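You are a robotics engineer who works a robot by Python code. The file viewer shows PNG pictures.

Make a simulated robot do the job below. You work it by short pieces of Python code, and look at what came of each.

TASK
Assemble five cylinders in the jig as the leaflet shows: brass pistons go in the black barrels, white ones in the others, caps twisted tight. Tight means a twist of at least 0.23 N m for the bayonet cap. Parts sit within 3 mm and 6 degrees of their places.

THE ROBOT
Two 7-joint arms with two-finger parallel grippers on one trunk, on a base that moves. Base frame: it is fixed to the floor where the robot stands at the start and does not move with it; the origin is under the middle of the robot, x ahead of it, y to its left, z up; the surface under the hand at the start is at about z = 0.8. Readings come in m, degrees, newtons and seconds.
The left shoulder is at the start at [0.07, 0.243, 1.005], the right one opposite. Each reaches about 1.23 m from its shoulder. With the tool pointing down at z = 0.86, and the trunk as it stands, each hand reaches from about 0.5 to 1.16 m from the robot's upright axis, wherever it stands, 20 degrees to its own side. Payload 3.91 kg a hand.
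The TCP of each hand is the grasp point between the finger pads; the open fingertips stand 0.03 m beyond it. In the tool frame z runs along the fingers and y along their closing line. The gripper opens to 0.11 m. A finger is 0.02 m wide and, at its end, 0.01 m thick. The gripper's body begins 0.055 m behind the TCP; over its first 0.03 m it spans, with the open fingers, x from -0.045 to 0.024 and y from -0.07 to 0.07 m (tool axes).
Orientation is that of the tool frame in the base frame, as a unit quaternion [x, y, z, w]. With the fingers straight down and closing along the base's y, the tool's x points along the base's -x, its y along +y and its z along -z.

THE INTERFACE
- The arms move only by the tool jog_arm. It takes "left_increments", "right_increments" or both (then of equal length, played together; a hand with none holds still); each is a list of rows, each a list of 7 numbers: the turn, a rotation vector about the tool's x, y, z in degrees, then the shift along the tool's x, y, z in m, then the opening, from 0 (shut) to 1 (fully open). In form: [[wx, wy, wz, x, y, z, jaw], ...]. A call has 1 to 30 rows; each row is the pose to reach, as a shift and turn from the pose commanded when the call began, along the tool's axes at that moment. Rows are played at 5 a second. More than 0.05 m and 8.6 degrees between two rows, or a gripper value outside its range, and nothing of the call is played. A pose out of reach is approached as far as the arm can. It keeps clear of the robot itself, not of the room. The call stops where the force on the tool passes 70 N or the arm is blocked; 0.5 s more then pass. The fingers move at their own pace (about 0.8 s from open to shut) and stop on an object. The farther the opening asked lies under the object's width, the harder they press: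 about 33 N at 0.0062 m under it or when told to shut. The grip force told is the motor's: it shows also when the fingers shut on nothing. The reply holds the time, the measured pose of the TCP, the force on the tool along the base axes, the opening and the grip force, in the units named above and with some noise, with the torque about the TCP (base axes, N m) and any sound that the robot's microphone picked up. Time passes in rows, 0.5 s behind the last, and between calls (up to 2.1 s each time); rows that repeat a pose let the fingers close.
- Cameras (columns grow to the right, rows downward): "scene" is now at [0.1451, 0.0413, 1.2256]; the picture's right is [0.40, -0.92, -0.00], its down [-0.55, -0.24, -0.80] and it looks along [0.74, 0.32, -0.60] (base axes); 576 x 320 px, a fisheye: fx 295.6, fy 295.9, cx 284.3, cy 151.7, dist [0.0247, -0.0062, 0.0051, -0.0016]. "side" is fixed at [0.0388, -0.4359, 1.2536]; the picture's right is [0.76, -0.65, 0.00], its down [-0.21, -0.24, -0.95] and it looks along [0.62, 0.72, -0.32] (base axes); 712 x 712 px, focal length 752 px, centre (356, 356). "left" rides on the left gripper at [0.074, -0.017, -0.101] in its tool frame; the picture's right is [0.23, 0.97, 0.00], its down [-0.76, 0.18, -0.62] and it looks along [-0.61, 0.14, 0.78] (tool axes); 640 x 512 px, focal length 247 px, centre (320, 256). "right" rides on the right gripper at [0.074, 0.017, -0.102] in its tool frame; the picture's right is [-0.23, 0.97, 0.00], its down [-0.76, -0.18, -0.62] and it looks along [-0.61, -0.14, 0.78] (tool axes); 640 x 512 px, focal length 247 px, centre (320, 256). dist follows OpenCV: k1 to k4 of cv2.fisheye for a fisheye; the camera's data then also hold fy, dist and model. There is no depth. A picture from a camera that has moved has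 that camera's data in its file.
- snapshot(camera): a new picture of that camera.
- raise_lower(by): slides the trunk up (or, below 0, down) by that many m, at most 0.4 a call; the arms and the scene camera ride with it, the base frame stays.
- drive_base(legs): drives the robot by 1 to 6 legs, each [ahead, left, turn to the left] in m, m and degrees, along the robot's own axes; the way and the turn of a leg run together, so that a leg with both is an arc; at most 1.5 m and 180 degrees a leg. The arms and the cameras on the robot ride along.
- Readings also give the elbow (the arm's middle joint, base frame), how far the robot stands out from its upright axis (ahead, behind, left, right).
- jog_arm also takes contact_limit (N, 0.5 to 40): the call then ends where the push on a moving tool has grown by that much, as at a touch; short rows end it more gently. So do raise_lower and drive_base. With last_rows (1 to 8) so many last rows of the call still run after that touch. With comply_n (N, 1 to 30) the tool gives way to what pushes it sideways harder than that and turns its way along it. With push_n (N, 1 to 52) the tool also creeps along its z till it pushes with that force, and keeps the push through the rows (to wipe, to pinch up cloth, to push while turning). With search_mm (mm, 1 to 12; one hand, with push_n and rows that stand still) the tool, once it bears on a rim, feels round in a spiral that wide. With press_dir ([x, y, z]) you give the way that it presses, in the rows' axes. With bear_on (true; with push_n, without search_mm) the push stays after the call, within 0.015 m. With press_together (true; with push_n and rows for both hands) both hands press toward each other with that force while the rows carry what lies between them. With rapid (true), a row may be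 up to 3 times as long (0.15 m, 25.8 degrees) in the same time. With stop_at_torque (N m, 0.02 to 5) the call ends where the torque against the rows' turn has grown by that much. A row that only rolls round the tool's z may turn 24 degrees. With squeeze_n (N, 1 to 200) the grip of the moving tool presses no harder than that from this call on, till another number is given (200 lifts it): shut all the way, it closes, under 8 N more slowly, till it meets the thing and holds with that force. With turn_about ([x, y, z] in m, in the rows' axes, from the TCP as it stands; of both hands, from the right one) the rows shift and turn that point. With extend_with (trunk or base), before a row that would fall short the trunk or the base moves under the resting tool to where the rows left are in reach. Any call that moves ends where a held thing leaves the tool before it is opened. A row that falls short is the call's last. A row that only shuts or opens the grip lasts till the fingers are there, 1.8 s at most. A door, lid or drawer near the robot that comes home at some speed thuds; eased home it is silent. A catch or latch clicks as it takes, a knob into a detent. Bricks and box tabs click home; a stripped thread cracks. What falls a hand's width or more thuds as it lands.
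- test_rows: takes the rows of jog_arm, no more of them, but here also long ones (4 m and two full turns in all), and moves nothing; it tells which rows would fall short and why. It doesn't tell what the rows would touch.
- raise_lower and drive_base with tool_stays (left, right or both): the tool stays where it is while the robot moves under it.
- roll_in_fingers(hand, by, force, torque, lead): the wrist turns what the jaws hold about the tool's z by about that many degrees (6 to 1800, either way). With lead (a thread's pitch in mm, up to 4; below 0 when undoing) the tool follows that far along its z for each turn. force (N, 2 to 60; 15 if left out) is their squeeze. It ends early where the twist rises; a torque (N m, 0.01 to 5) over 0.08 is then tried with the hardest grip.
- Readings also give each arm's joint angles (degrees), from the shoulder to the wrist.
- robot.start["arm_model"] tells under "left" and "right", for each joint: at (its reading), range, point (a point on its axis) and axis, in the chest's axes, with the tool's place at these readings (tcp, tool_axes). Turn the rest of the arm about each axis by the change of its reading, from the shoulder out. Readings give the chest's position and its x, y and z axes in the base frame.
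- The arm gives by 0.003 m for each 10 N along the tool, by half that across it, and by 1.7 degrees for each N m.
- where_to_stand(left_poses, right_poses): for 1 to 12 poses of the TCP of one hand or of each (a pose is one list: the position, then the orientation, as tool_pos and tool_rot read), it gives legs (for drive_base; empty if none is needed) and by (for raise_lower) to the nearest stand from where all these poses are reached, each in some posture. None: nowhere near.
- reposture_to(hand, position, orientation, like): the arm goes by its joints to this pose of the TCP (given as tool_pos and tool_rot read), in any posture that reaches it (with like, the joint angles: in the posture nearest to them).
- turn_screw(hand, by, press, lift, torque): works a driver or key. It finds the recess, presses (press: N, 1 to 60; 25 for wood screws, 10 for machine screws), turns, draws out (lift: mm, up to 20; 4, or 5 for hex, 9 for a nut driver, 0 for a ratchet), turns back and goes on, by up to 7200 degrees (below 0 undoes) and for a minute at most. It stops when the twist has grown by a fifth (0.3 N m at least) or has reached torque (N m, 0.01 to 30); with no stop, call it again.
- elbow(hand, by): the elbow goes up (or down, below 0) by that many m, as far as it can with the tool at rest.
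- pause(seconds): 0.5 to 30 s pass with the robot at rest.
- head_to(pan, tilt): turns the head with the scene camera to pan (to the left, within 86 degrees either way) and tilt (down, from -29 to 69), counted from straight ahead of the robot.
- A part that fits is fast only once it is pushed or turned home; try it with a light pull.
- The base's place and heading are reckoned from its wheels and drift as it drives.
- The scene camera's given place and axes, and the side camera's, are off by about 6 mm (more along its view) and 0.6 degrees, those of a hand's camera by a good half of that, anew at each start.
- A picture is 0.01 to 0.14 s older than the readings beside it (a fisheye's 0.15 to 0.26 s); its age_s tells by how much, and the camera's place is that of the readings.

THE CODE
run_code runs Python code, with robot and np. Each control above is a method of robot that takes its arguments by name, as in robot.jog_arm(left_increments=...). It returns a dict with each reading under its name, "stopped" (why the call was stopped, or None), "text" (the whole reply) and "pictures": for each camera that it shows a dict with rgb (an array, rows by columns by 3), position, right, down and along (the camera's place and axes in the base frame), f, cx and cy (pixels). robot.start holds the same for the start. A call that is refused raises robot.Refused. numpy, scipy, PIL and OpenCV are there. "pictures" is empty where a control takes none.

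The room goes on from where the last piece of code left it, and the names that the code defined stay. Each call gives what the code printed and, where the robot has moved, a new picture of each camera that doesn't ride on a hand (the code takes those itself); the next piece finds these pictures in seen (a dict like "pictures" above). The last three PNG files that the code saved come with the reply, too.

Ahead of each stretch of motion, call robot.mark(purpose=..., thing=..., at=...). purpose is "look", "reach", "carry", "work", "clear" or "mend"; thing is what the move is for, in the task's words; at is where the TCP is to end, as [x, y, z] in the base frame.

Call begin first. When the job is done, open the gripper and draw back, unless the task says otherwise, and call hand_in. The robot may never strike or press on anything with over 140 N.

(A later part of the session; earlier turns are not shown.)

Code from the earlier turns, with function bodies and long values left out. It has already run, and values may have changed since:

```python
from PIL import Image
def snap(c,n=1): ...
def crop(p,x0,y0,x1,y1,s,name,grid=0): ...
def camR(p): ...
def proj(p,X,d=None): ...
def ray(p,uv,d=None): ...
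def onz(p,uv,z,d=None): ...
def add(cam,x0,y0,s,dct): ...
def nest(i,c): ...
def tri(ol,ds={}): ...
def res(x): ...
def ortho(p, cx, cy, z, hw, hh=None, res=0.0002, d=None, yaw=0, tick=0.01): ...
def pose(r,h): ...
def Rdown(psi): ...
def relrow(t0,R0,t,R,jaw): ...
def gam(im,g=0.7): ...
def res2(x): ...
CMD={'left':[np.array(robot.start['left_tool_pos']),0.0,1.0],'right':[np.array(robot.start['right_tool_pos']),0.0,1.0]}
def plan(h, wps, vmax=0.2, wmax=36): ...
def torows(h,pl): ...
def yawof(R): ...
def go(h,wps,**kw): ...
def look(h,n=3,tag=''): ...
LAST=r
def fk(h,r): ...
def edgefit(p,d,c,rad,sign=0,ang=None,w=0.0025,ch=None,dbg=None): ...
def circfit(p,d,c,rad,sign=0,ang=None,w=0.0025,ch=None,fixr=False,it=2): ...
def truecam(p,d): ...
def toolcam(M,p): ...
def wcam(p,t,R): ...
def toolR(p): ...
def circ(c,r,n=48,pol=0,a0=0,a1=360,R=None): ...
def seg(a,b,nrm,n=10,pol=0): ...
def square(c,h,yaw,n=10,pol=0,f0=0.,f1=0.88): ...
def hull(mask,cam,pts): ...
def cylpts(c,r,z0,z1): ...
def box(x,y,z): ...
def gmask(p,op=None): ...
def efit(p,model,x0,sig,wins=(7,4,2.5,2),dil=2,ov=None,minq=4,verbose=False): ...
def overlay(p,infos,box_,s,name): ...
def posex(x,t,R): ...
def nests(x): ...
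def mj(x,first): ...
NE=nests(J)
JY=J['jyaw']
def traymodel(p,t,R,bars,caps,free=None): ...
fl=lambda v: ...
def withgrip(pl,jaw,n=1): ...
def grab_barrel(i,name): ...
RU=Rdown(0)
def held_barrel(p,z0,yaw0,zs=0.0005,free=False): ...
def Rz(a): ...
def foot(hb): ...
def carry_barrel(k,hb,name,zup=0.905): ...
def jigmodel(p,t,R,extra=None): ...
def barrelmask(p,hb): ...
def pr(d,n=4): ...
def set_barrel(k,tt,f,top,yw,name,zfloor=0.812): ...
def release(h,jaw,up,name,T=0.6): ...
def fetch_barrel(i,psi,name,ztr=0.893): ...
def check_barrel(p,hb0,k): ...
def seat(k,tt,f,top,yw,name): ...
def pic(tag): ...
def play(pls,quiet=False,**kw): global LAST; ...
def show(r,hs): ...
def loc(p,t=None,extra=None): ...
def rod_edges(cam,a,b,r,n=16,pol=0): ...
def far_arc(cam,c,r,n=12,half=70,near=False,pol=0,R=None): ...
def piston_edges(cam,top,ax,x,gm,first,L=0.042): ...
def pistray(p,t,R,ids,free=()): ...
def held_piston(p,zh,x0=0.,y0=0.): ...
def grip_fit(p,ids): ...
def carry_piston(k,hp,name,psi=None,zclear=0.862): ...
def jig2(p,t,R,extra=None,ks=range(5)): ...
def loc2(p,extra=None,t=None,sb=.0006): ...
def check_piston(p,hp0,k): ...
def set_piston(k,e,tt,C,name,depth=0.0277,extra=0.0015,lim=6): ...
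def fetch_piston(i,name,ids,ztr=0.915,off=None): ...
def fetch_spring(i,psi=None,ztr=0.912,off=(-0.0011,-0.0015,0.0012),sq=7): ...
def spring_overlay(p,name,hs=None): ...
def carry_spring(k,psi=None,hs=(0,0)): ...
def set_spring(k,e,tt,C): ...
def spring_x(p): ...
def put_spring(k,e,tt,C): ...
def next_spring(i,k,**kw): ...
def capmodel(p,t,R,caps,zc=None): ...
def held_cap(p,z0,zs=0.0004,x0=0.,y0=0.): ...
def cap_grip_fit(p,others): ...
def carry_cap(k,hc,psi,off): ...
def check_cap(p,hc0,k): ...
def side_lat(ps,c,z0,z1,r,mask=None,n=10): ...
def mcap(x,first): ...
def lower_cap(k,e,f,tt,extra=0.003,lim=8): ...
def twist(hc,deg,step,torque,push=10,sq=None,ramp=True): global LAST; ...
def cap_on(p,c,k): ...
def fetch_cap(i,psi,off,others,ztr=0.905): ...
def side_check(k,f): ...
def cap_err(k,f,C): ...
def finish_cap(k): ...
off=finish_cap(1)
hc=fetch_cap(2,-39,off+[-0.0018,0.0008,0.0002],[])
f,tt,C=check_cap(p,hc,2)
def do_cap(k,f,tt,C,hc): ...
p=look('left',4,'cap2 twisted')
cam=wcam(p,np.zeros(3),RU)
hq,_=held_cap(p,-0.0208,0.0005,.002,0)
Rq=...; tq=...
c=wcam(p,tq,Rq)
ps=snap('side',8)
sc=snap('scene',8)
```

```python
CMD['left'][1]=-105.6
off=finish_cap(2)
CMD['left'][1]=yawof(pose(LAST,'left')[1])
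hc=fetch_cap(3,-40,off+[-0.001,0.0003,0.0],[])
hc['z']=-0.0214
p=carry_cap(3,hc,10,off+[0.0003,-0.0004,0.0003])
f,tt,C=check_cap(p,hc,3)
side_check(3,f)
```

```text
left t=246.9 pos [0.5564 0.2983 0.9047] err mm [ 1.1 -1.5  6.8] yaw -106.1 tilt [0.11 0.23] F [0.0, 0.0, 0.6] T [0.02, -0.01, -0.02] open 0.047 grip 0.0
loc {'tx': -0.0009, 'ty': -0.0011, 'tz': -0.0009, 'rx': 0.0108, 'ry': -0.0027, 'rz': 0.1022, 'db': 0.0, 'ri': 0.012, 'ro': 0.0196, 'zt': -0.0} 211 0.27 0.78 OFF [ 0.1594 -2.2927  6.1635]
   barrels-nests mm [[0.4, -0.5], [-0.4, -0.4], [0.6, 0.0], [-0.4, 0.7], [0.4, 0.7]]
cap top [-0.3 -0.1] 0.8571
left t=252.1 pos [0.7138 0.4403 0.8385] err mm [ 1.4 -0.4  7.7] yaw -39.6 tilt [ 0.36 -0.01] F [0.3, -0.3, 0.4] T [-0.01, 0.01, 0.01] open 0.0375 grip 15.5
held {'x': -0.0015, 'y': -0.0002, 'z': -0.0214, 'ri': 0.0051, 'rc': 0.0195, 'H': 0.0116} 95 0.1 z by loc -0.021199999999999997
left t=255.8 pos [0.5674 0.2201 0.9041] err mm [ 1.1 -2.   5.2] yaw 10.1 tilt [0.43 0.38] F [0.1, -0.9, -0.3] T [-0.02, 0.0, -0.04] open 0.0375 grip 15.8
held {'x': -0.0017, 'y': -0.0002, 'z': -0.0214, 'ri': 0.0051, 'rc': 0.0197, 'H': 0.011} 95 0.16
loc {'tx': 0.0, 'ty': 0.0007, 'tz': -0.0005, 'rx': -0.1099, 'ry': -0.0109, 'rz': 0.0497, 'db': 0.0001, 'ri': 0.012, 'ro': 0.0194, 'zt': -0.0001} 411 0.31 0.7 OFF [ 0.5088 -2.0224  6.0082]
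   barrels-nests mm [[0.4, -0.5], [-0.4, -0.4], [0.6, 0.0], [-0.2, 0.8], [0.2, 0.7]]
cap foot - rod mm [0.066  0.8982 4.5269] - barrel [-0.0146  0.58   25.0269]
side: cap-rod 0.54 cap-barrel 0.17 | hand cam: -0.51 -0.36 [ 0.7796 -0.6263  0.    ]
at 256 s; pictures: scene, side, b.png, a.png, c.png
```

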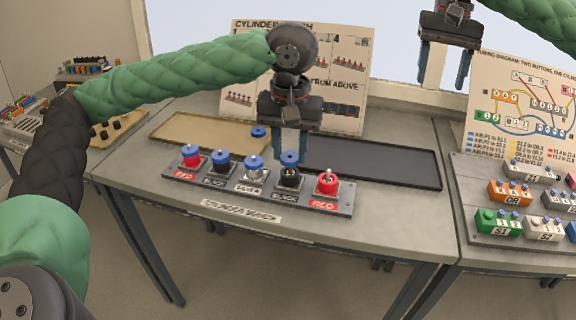

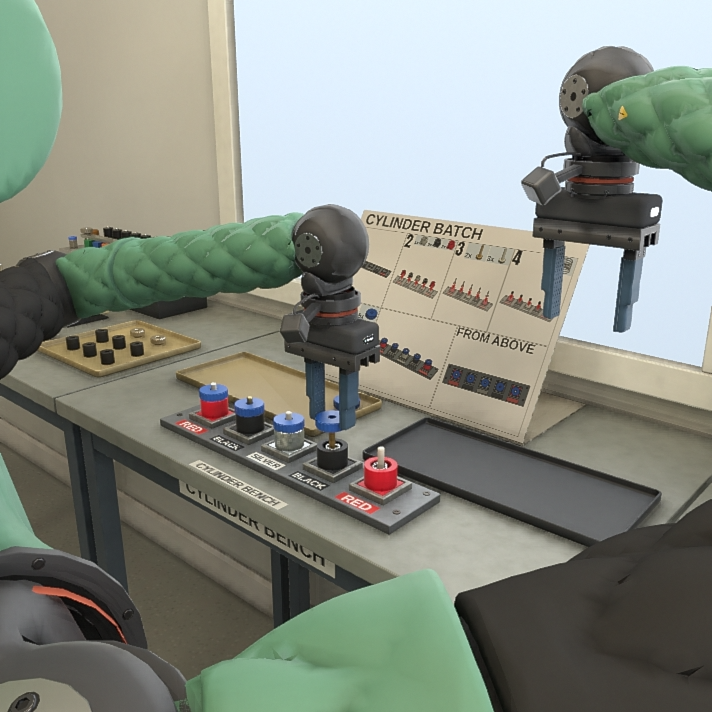

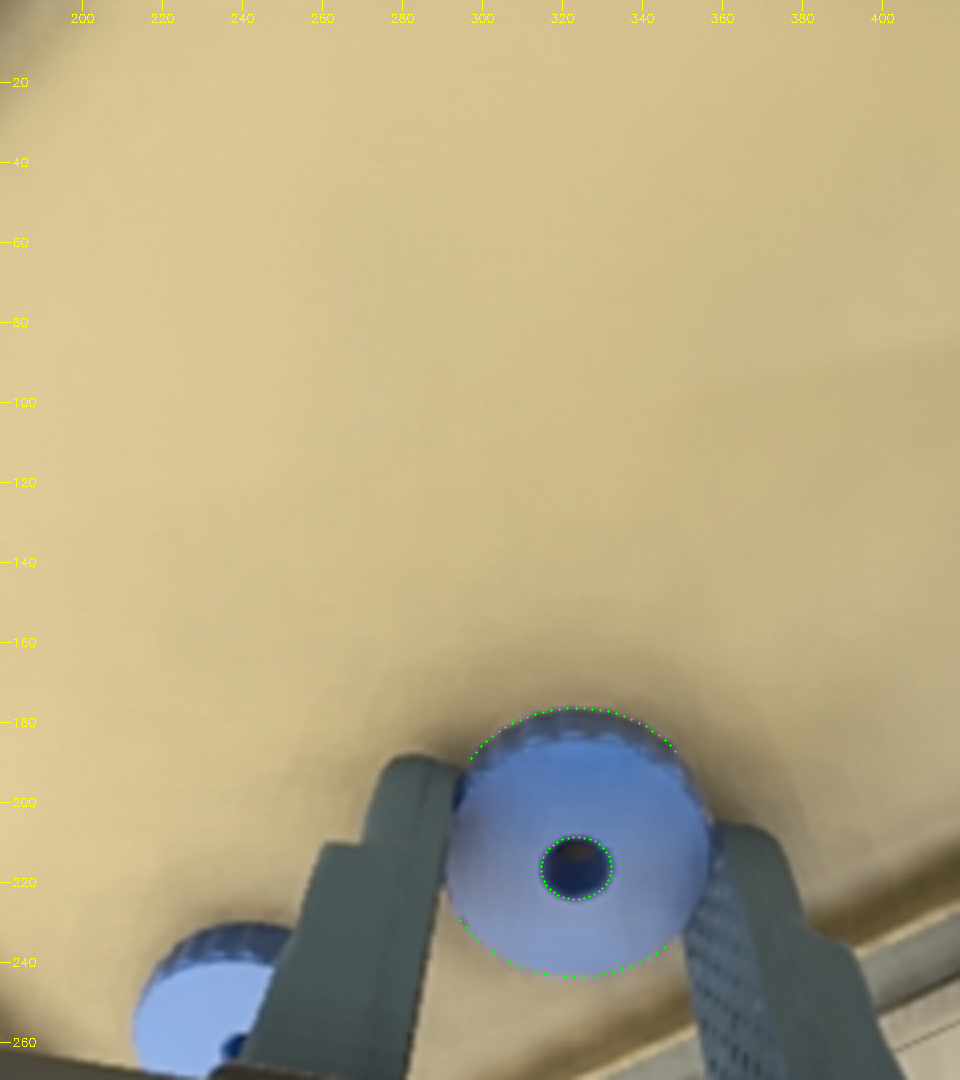

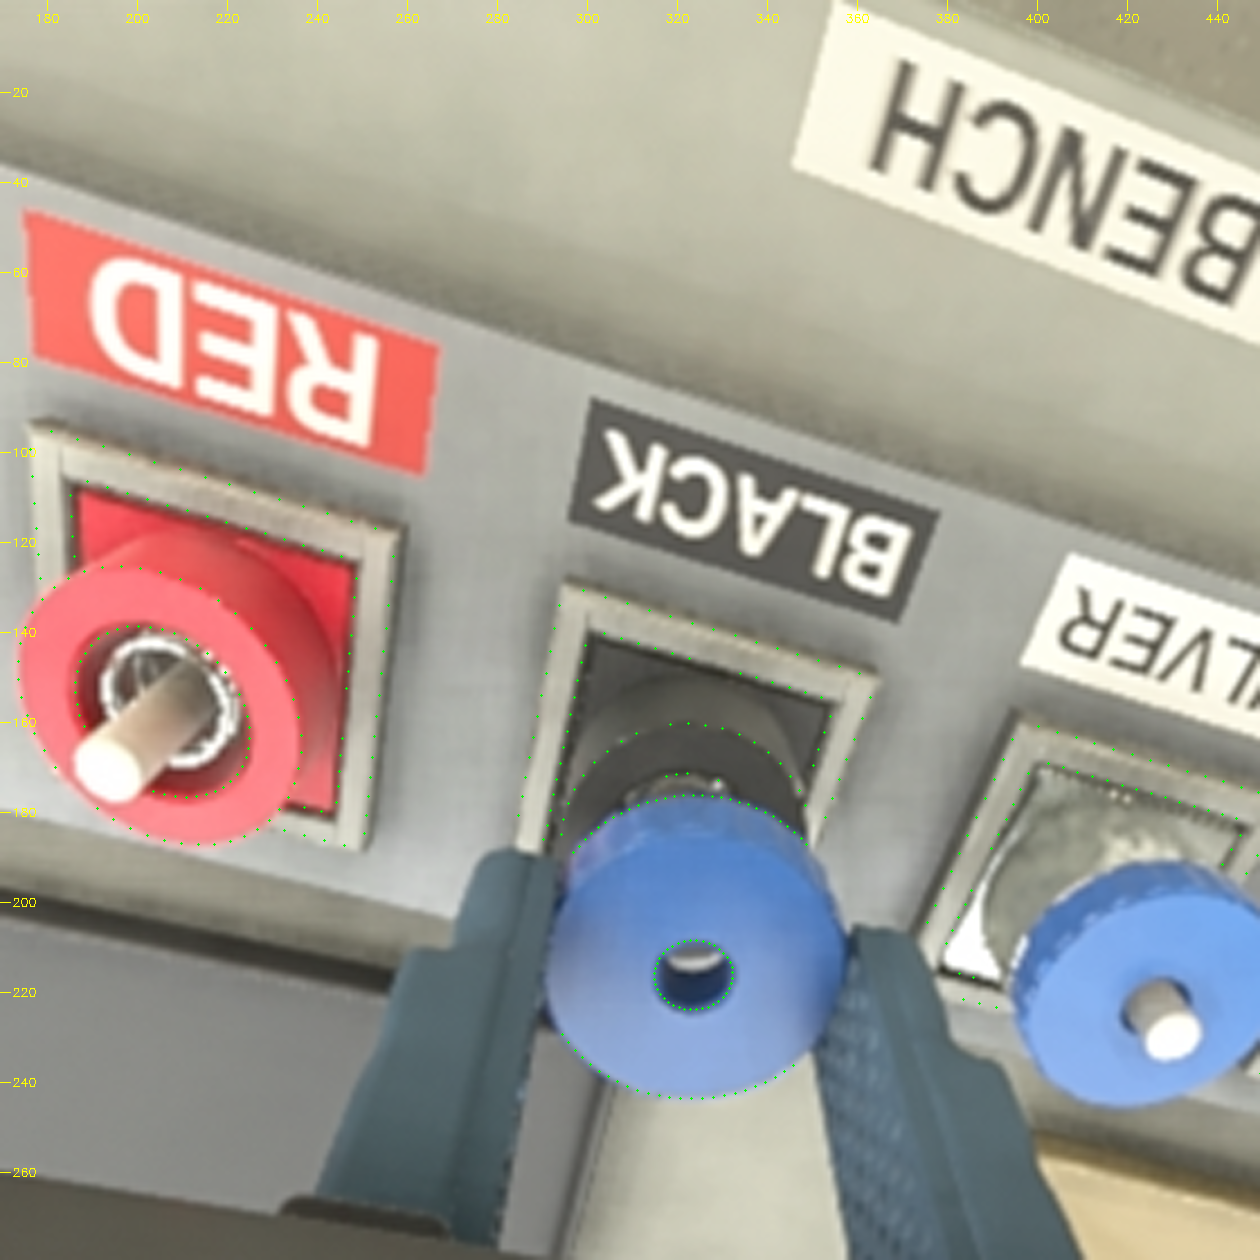

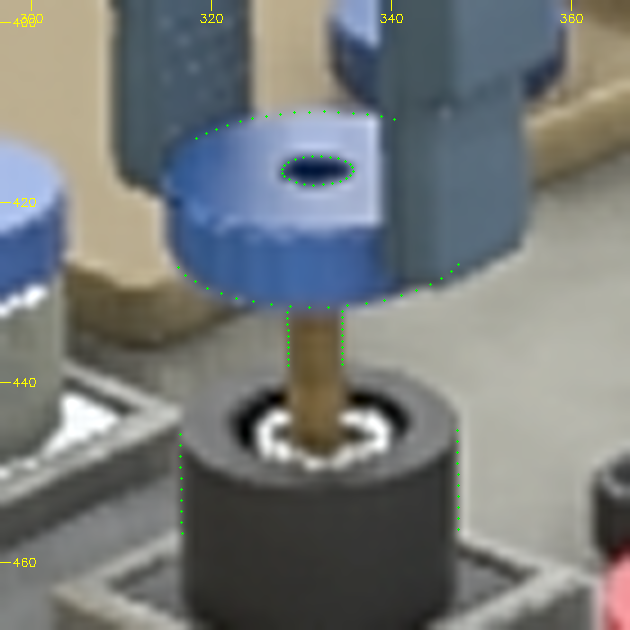

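```python
def do_cap(k,f,tt,C,hc):
    CMD['left'][1]=yawof(pose(LAST,'left')[1])
    d=lower_cap(k,cap_err(k,f,C),f,tt,extra=0.0022)
    assert d>-0.0015
    r=twist(hc,84,7,0.33,push=8)
    if not r['stopped']:
        base=max(0.,r['left_wrist_torque'][2])
        r=twist(hc,30,1.5,float(np.clip(0.39-base,0.15,0.35)),push=None,ramp=False,sq=22)
    CMD['left'][1]=yawof(pose(LAST,'left')[1])
    p=look('left',3,f'cap{k} twisted'); crop(gam(p['rgb'],.8),240,130,410,280,5,'b.png',10)
    return r
r=do_cap(3,f+[0.00027,-0.00022,0],tt,C,hc)
ps=snap('side',6); crop(gam(ps['rgb'],.8),250,390,380,490,8,'c.png',20);
```

```text
left t=258.1 pos [0.5675 0.2199 0.8817] err mm [ 1.5 -1.7  5.1] yaw 10.0 tilt [0.56 0.16] F [-0.7, -2.4, 2.1] T [-0.09, 0.0, -0.03] open 0.0375 grip 15.6
    ["stopped in row 9 (left hand): the force on the tool changed by as much as was asked; the commanded pose now lies on the row's line, as far along as the tool got"]
sank 0.022399999999999975 of 0.02502688021976507
Traceback (most recent call last):
  File "code73", line 13, in <module>
    r=do_cap(3,f+[0.00027,-0.00022,0],tt,C,hc)
  File "code73", line 5, in do_cap
    assert d>-0.0015
           ^^^^^^^^^
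AssertionError
at 258 s; pictures: scene, side
```

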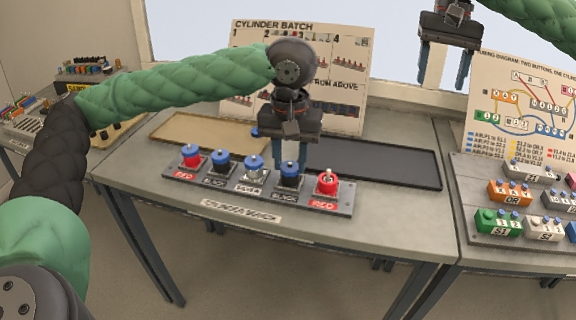

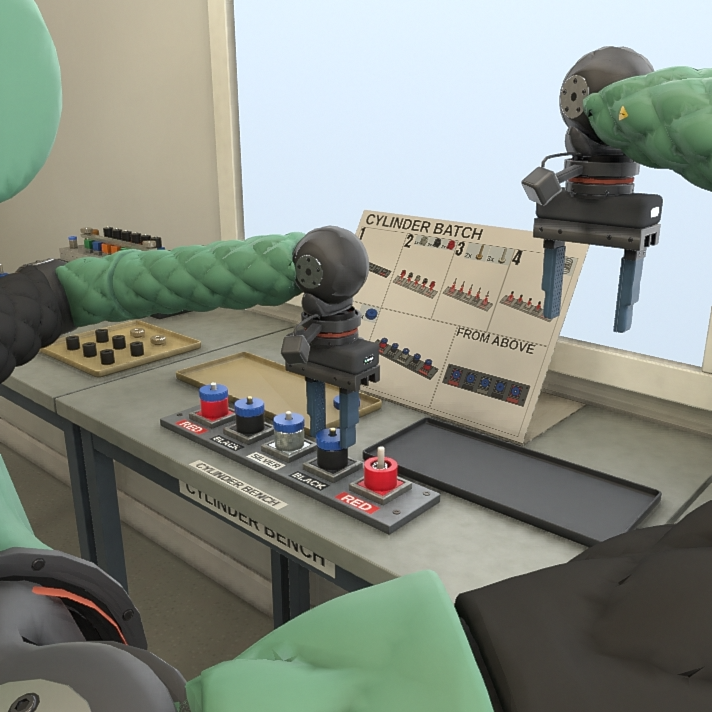

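```python
p=look('left',4,'cap3 down')
cam=wcam(p,np.zeros(3),RU); hq,_=held_cap(p,-0.0214,0.0005,hc['x'],0); print(pr(hq))
tq,Rq,Cq,inf=loc2(p,lambda m:hull(m,cam,cylpts([hq['x'],0],.0205,-.034,-.020)),t=np.array(LAST['left_tool_pos'])+[0,0.0003,0.0003],sb=.0003)
print(tq, tq+Rq@RU.T@[hq['x'],hq['y'],hq['z']]-np.r_[NE[3][:2],0], Cq[3]-NE[3][:2])
crop(gam(p['rgb'],.7),240,130,410,280,6,'a.png',10)
ps=snap('side',8); crop(gam(ps['rgb'],.7),260,400,370,490,10,'c.png',20);
```

```text
{'x': -0.0015, 'y': -0.0003, 'z': -0.0215, 'ri': 0.005, 'rc': 0.0197, 'H': 0.0111}
loc {'tx': -0.0005, 'ty': -0.0008, 'tz': -0.0009, 'rx': -0.1185, 'ry': 0.0025, 'rz': 0.0784, 'db': 0.0001, 'ri': 0.012, 'ro': 0.0195, 'zt': -0.0001} 365 0.29 0.69 OFF [ 0.9892 -2.1419  4.5106]
   barrels-nests mm [[0.4, -0.5], [-0.4, -0.4], [0.6, 0.0], [-0.3, 0.6], [0.3, 0.6]]
[0.567  0.2194 0.8811] [0.     0.0006 0.8595] [-0.0003  0.0006]
at 258 s; pictures: a.png, c.png
```

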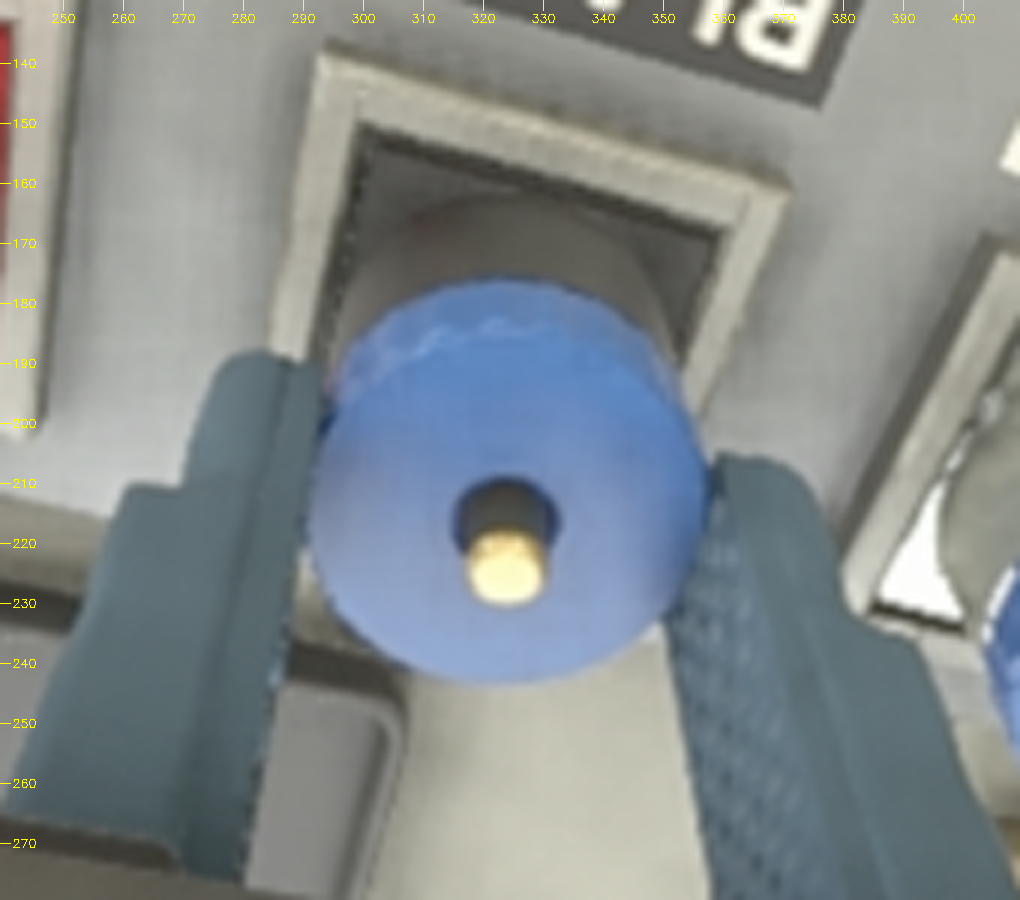

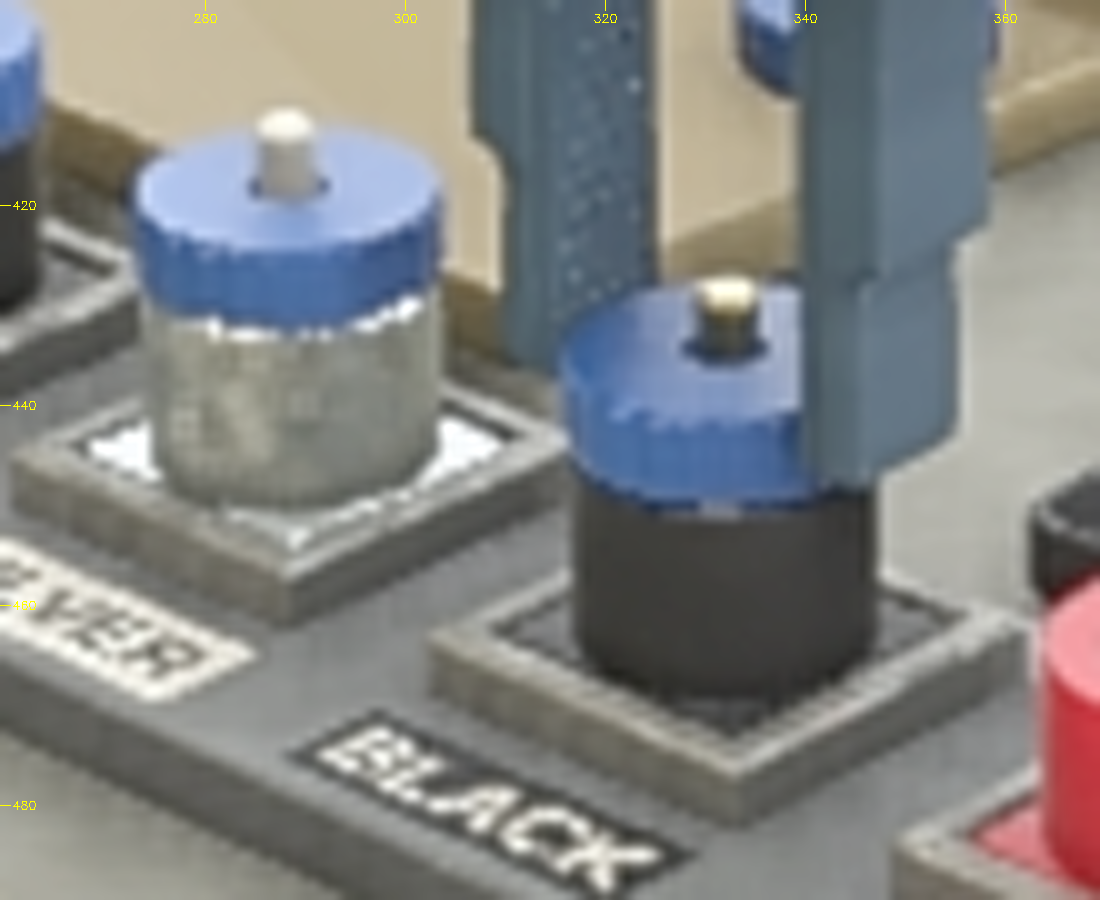

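```python
def twist_cap(k,hc):
    r=twist(hc,84,7,0.33,push=8)
    if not r['stopped']:
        base=max(0.,r['left_wrist_torque'][2])
        r=twist(hc,30,1.5,float(np.clip(0.39-base,0.15,0.35)),push=None,ramp=False,sq=22)
    CMD['left'][1]=yawof(pose(LAST,'left')[1])
    p=look('left',3,f'cap{k} twisted'); crop(gam(p['rgb'],.8),240,130,410,280,5,'b.png',10)
    cam=wcam(p,np.zeros(3),RU); hq,_=held_cap(p,-0.021,0.0005,hc['x'],0); print(pr(hq))
    tq,Rq,Cq,inf=loc2(p,lambda m:hull(m,cam,cylpts([hq['x'],0],.0205,-.034,-.020)),t=np.array(LAST['left_tool_pos'])+[0,0.0003,0.0003],sb=.0003)
    cap_on(p,wcam(p,tq,Rq),k)
    return r
hc.update(x=-0.0016,y=-0.0002)
r=twist_cap(3,hc)
ps=snap('side',6); crop(gam(ps['rgb'],.7),260,400,370,490,9,'c.png',20);
```

```text
left t=261.2 pos [0.5663 0.2171 0.8798] err mm [ 1.2 -2.5  5.1] yaw -73.2 tilt [0.16 0.02] F [-3.6, 1.1, 7.6] T [-0.02, 0.21, 0.2] open 0.0375 grip 15.9
turned 83.15129741873102 dz -0.0019000000000000128
left t=263.2 pos [0.5663 0.2169 0.8796] err mm [ 1.4 -2.6  5.1] yaw -82.6 tilt [0.08 0.09] F [-0.3, -1.8, 1.3] T [-0.06, 0.04, 0.02] open 0.0375 grip 19.4
    ['stopped in row 8 (left hand): the torque grew by the amount asked; the commanded pose is now the measured one']
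turned 9.453084702315437 dz -0.00019999999999997797
{'x': -0.002, 'y': -0.0, 'z': -0.0211, 'ri': 0.0053, 'rc': 0.0197, 'H': 0.0116}
loc {'tx': -0.0002, 'ty': -0.0001, 'tz': -0.001, 'rx': -0.005, 'ry': 0.015, 'rz': -0.1313, 'db': 0.0001, 'ri': 0.012, 'ro': 0.0196, 'zt': -0.0} 134 0.27 0.72 OFF [ 1.2413 -2.4546  4.4431]
   barrels-nests mm [[0.4, -0.5], [-0.4, -0.4], [0.6, 0.0], [-0.3, 0.6], [0.3, 0.8]]
cap top [0.3 0.5] 0.8574
at 263 s; pictures: scene, side, b.png, c.png
```

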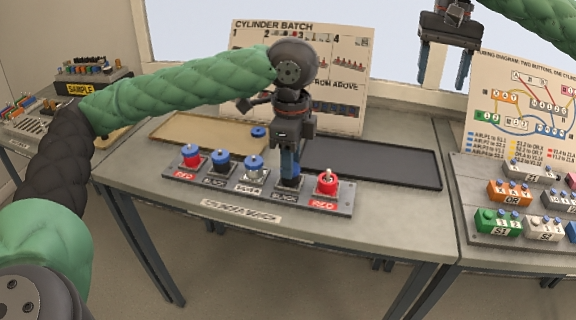

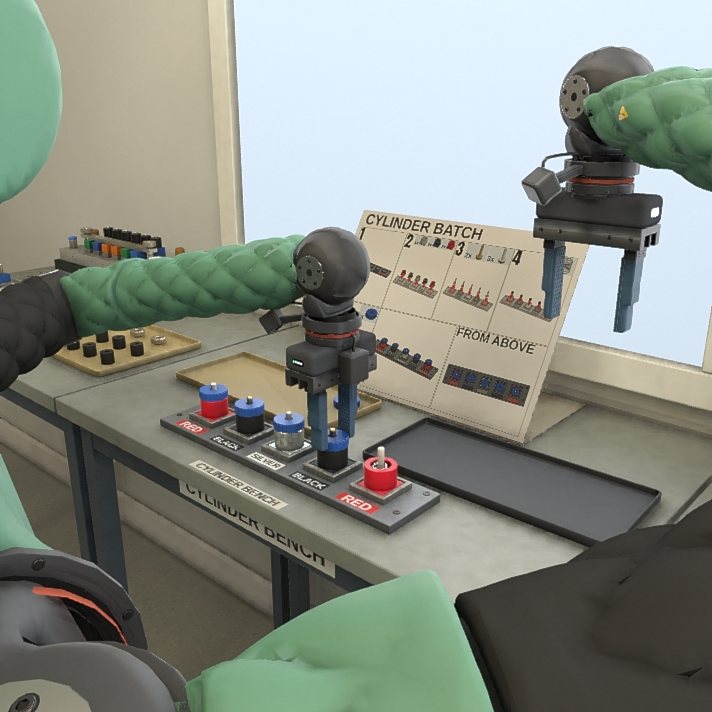

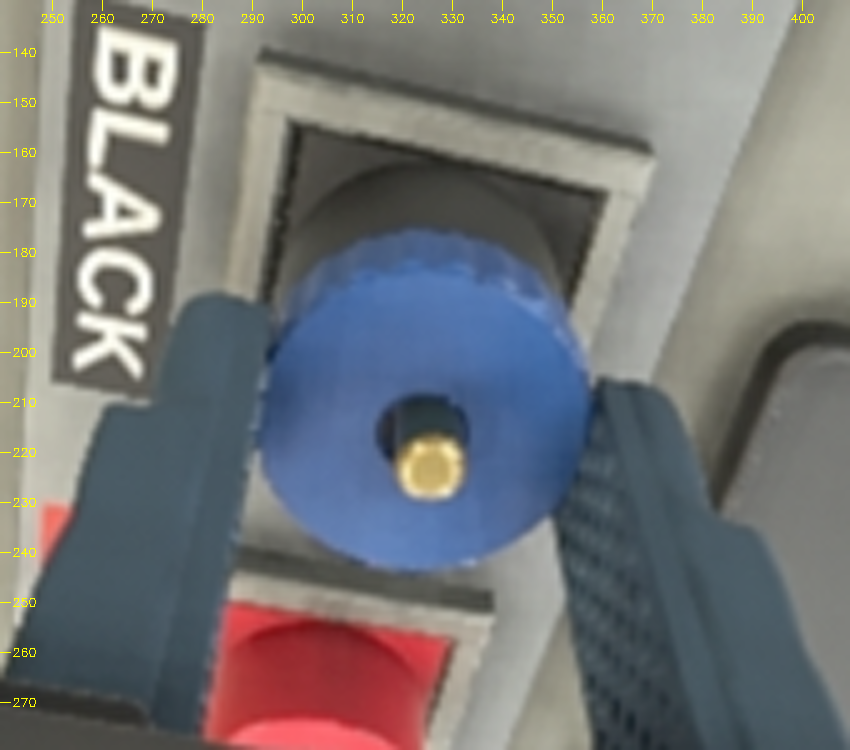

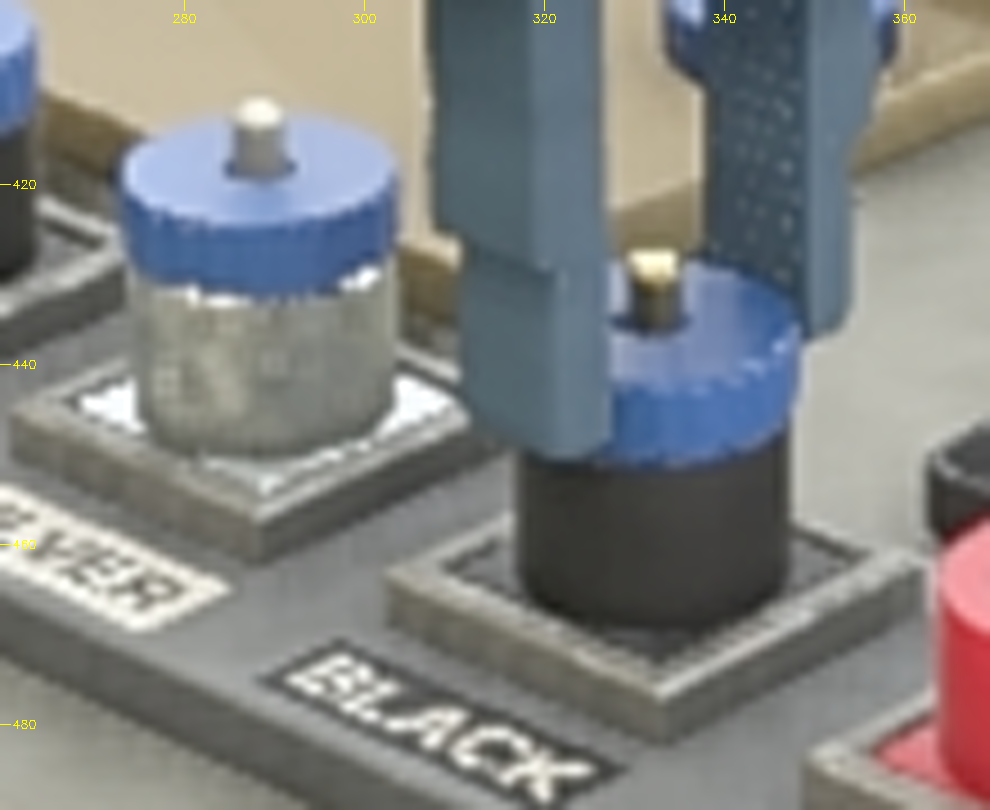

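```python
hc['x']=-0.002
r=twist(hc,18,1.0,0.33,push=None,ramp=False)
CMD['left'][1]=yawof(pose(LAST,'left')[1])
```

```text
left t=264.3 pos [0.5659 0.2169 0.8799] err mm [ 1.1 -2.6  5.1] yaw -84.0 tilt [ 0.33 -0.14] F [0.1, -1.0, -0.1] T [-0.09, -0.01, 0.06] open 0.0375 grip 19.7
    ['stopped in row 4 (left hand): the torque grew by the amount asked; the commanded pose is now the measured one']
turned 1.379596772448565 dz 0.00029999999999996696
at 264 s; pictures: scene, side
```

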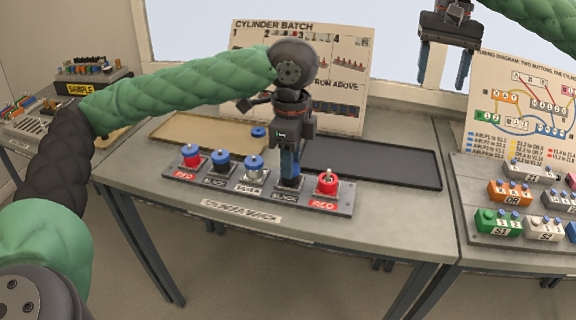

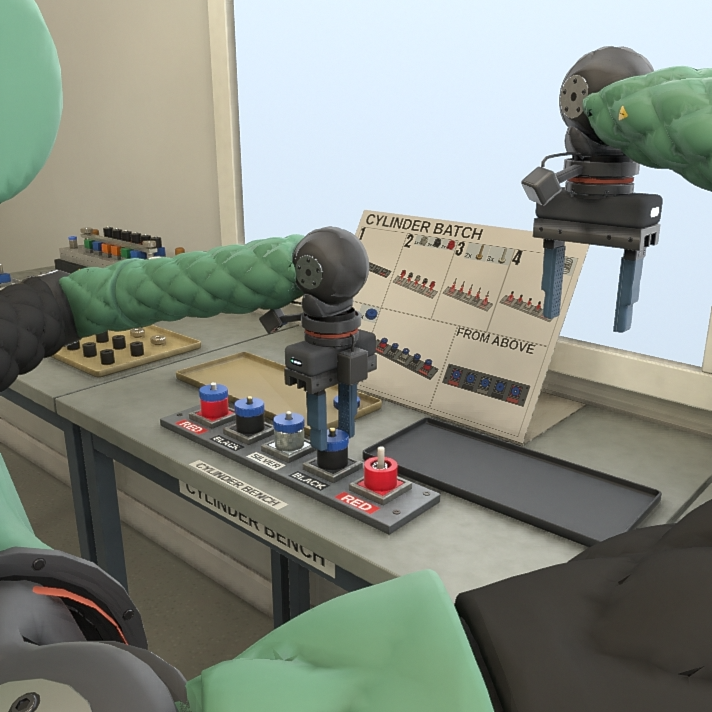

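```python
off=finish_cap(3)
CMD['left'][1]=yawof(pose(LAST,'left')[1])
hc=fetch_cap(4,-40,off+[-0.0003,0.0003,0.0004],[])
hc['z']=-0.0214
p=carry_cap(4,hc,10,off+[0.0,0.0,0.0003])
f,tt,C=check_cap(p,hc,4)
side_check(4,f)
```

```text
left t=266.1 pos [0.5653 0.219  0.9066] err mm [ 0.5 -0.5  4.8] yaw -84.0 tilt [ 0.17 -0.15] F [0.6, -0.6, -0.2] T [-0.01, -0.01, -0.02] open 0.0476 grip 0.0
loc {'tx': -0.0004, 'ty': -0.0013, 'tz': -0.001, 'rx': -0.0387, 'ry': 0.025, 'rz': -0.0358, 'db': -0.0, 'ri': 0.012, 'ro': 0.0196, 'zt': -0.0001} 237 0.35 0.81 OFF [ 0.1035 -1.4747  4.0911]
   barrels-nests mm [[0.4, -0.5], [-0.4, -0.4], [0.6, 0.0], [-0.3, 0.6], [0.0, 0.8]]
cap top [-0.   0.3] 0.8573
left t=270.4 pos [0.7192 0.3738 0.8384] err mm [ 0.1 -2.3  5.9] yaw -39.8 tilt [ 0.43 -0.16] F [-0.2, 0.1, -0.7] T [0.01, 0.03, 0.03] open 0.038 grip 16.1
held {'x': -0.001, 'y': -0.0001, 'z': -0.0213, 'ri': 0.0051, 'rc': 0.0197, 'H': 0.0117} 96 0.13 z by loc -0.021199999999999997
left t=273.9 pos [0.5777 0.1421 0.9065] err mm [ 0.6 -1.6  5.5] yaw 10.2 tilt [ 0.24 -0.09] F [-0.1, -0.3, 0.0] T [-0.01, 0.02, -0.03] open 0.038 grip 15.6
held {'x': -0.0008, 'y': 0.0, 'z': -0.0214, 'ri': 0.005, 'rc': 0.0196, 'H': 0.0126} 90 0.2
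loc {'tx': 0.0003, 'ty': 0.0001, 'tz': -0.0004, 'rx': 0.0046, 'ry': 0.0404, 'rz': 0.1229, 'db': 0.0001, 'ri': 0.012, 'ro': 0.0196, 'zt': -0.0} 276 0.26 0.78 OFF [ 0.4217 -1.3724  4.0002]
   barrels-nests mm [[0.4, -0.5], [-0.4, -0.4], [0.6, 0.0], [-0.3, 0.6], [0.2, 0.5]]
cap foot - rod mm [0.4494 0.2108 4.6009] - barrel [ 0.8168  0.7479 25.1009]
side: cap-rod 0.14 cap-barrel 0.06 | hand cam: 0.19 0.15 [ 0.7331 -0.6801  0.    ]
at 274 s; pictures: scene, side, b.png, a.png, c.png
```

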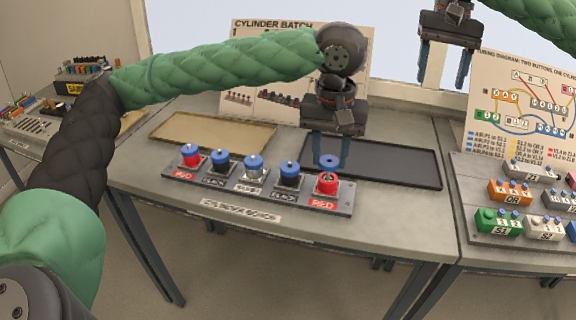

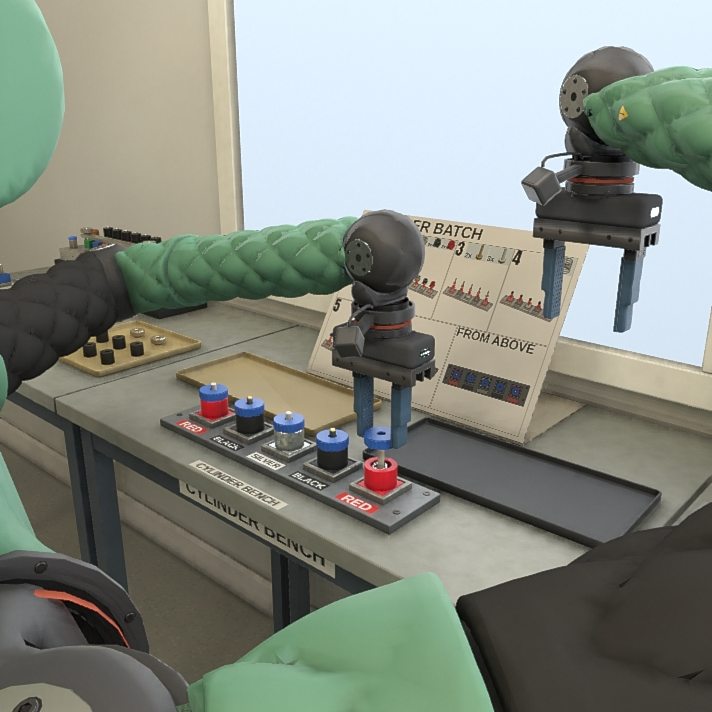

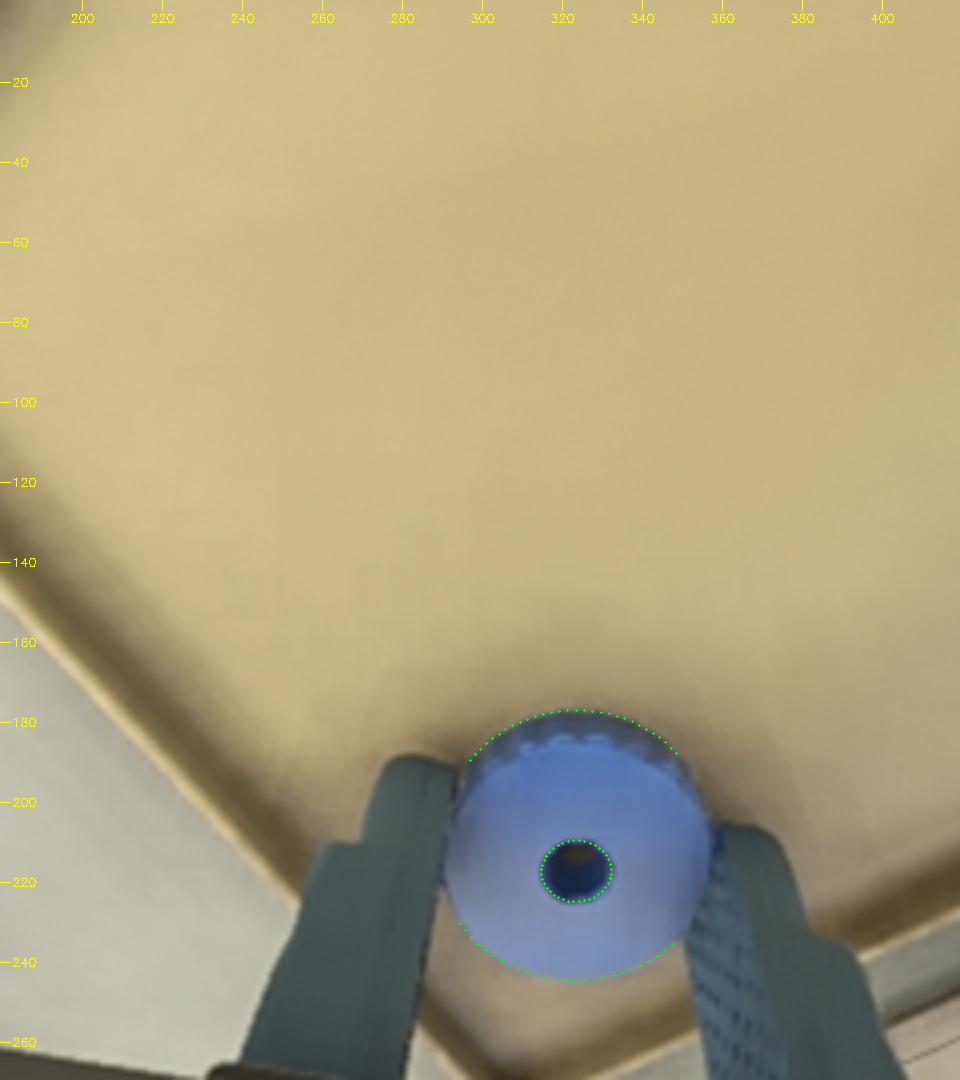

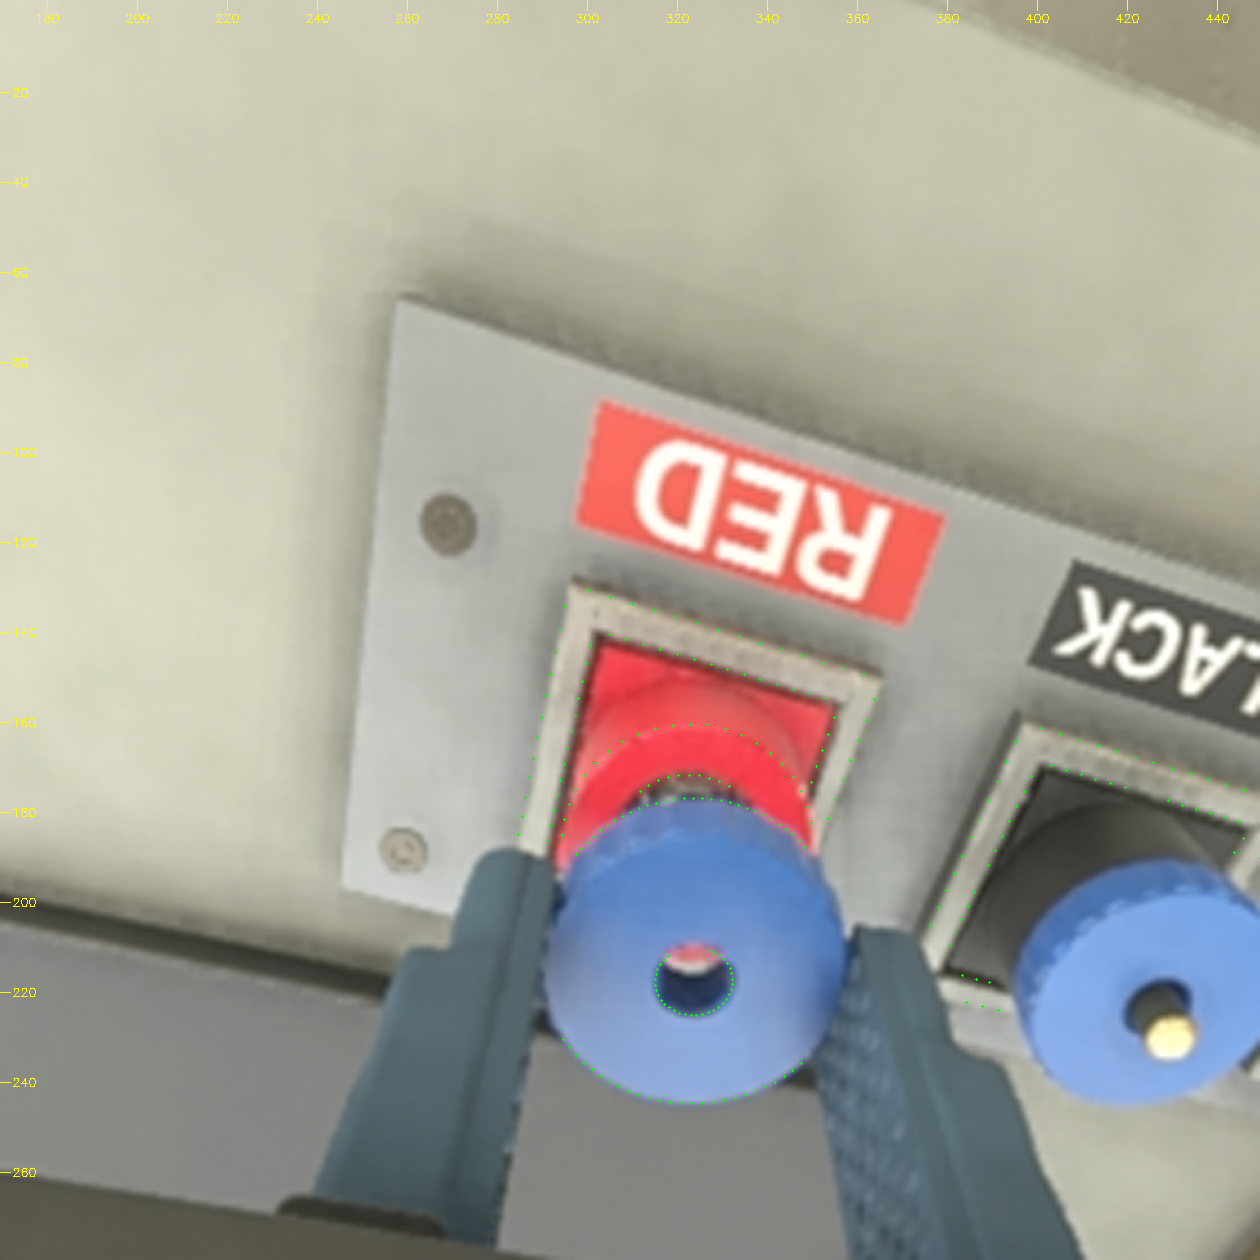

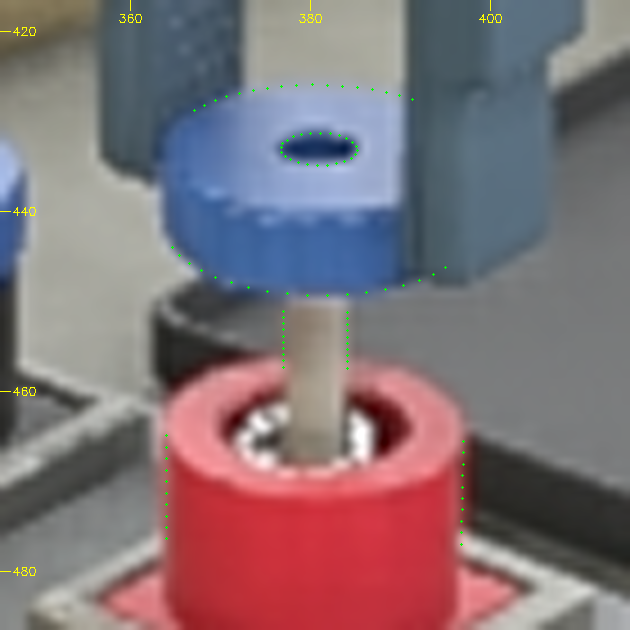

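```python
CMD['left'][1]=yawof(pose(LAST,'left')[1])
d=lower_cap(4,cap_err(4,f,C),f,tt,extra=0.0012)
assert d>-0.003
r=twist(hc,84,7,0.33,push=8)
if not r['stopped']:
    r=twist(hc,21,1.5,0.31,push=None,ramp=False,sq=22)
CMD['left'][1]=yawof(pose(LAST,'left')[1])
p=look('left',3,'cap4 twisted'); crop(gam(p['rgb'],.8),240,130,410,280,5,'b.png',10)
cam=wcam(p,np.zeros(3),RU); hq,_=held_cap(p,-0.021,0.0005,hc['x'],0); print(pr(hq))
tq,Rq,Cq,inf=loc2(p,lambda m:hull(m,cam,cylpts([hq['x'],0],.0205,-.034,-.020)),t=np.array(LAST['left_tool_pos'])+[0,0.0003,0.0003],sb=.0003)
cap_on(p,wcam(p,tq,Rq),4)
ps=snap('side',6); crop(gam(ps['rgb'],.7),305,410,425,510,9,'c.png',20);
```

```text
left t=276.0 pos [0.578  0.1412 0.8796] err mm [ 1.6 -2.   4.9] yaw 10.2 tilt [ 0.24 -0.09] F [-0.7, 0.3, 3.4] T [0.1, 0.01, 0.02] open 0.038 grip 16.0
sank 0.026899999999999924 of 0.025100859734566883
left t=279.3 pos [0.5761 0.1406 0.878 ] err mm [ 0.3 -1.4  4.9] yaw -73.4 tilt [ 0.12 -0.23] F [-3.6, 1.0, 6.9] T [0.05, 0.12, 0.27] open 0.038 grip 15.8
turned 83.63119619568016 dz -0.0016000000000000458
left t=283.0 pos [0.5766 0.1389 0.8772] err mm [ 1.1 -3.   4.9] yaw -94.5 tilt [0.25 0.07] F [-2.6, -0.5, 3.9] T [0.02, 0.11, 0.29] open 0.0383 grip 21.3
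turned 21.03936313228607 dz -0.0008000000000000229
{'x': -0.0012, 'y': 0.0, 'z': -0.0209, 'ri': 0.0052, 'rc': 0.0198, 'H': 0.0106}
loc {'tx': -0.0014, 'ty': 0.0001, 'tz': -0.0003, 'rx': 0.0057, 'ry': 0.0042, 'rz': 0.0107, 'db': 0.0001, 'ri': 0.012, 'ro': 0.0196, 'zt': 0.0} 84 0.2 0.73 OFF [-0.3026 -2.5938  4.9364]
   barrels-nests mm [[0.4, -0.5], [-0.4, -0.4], [0.6, 0.0], [-0.3, 0.6], [0.4, 0.7]]
cap top [-0.2 -0.5] 0.8567
at 283 s; pictures: scene, side, b.png, c.png
```

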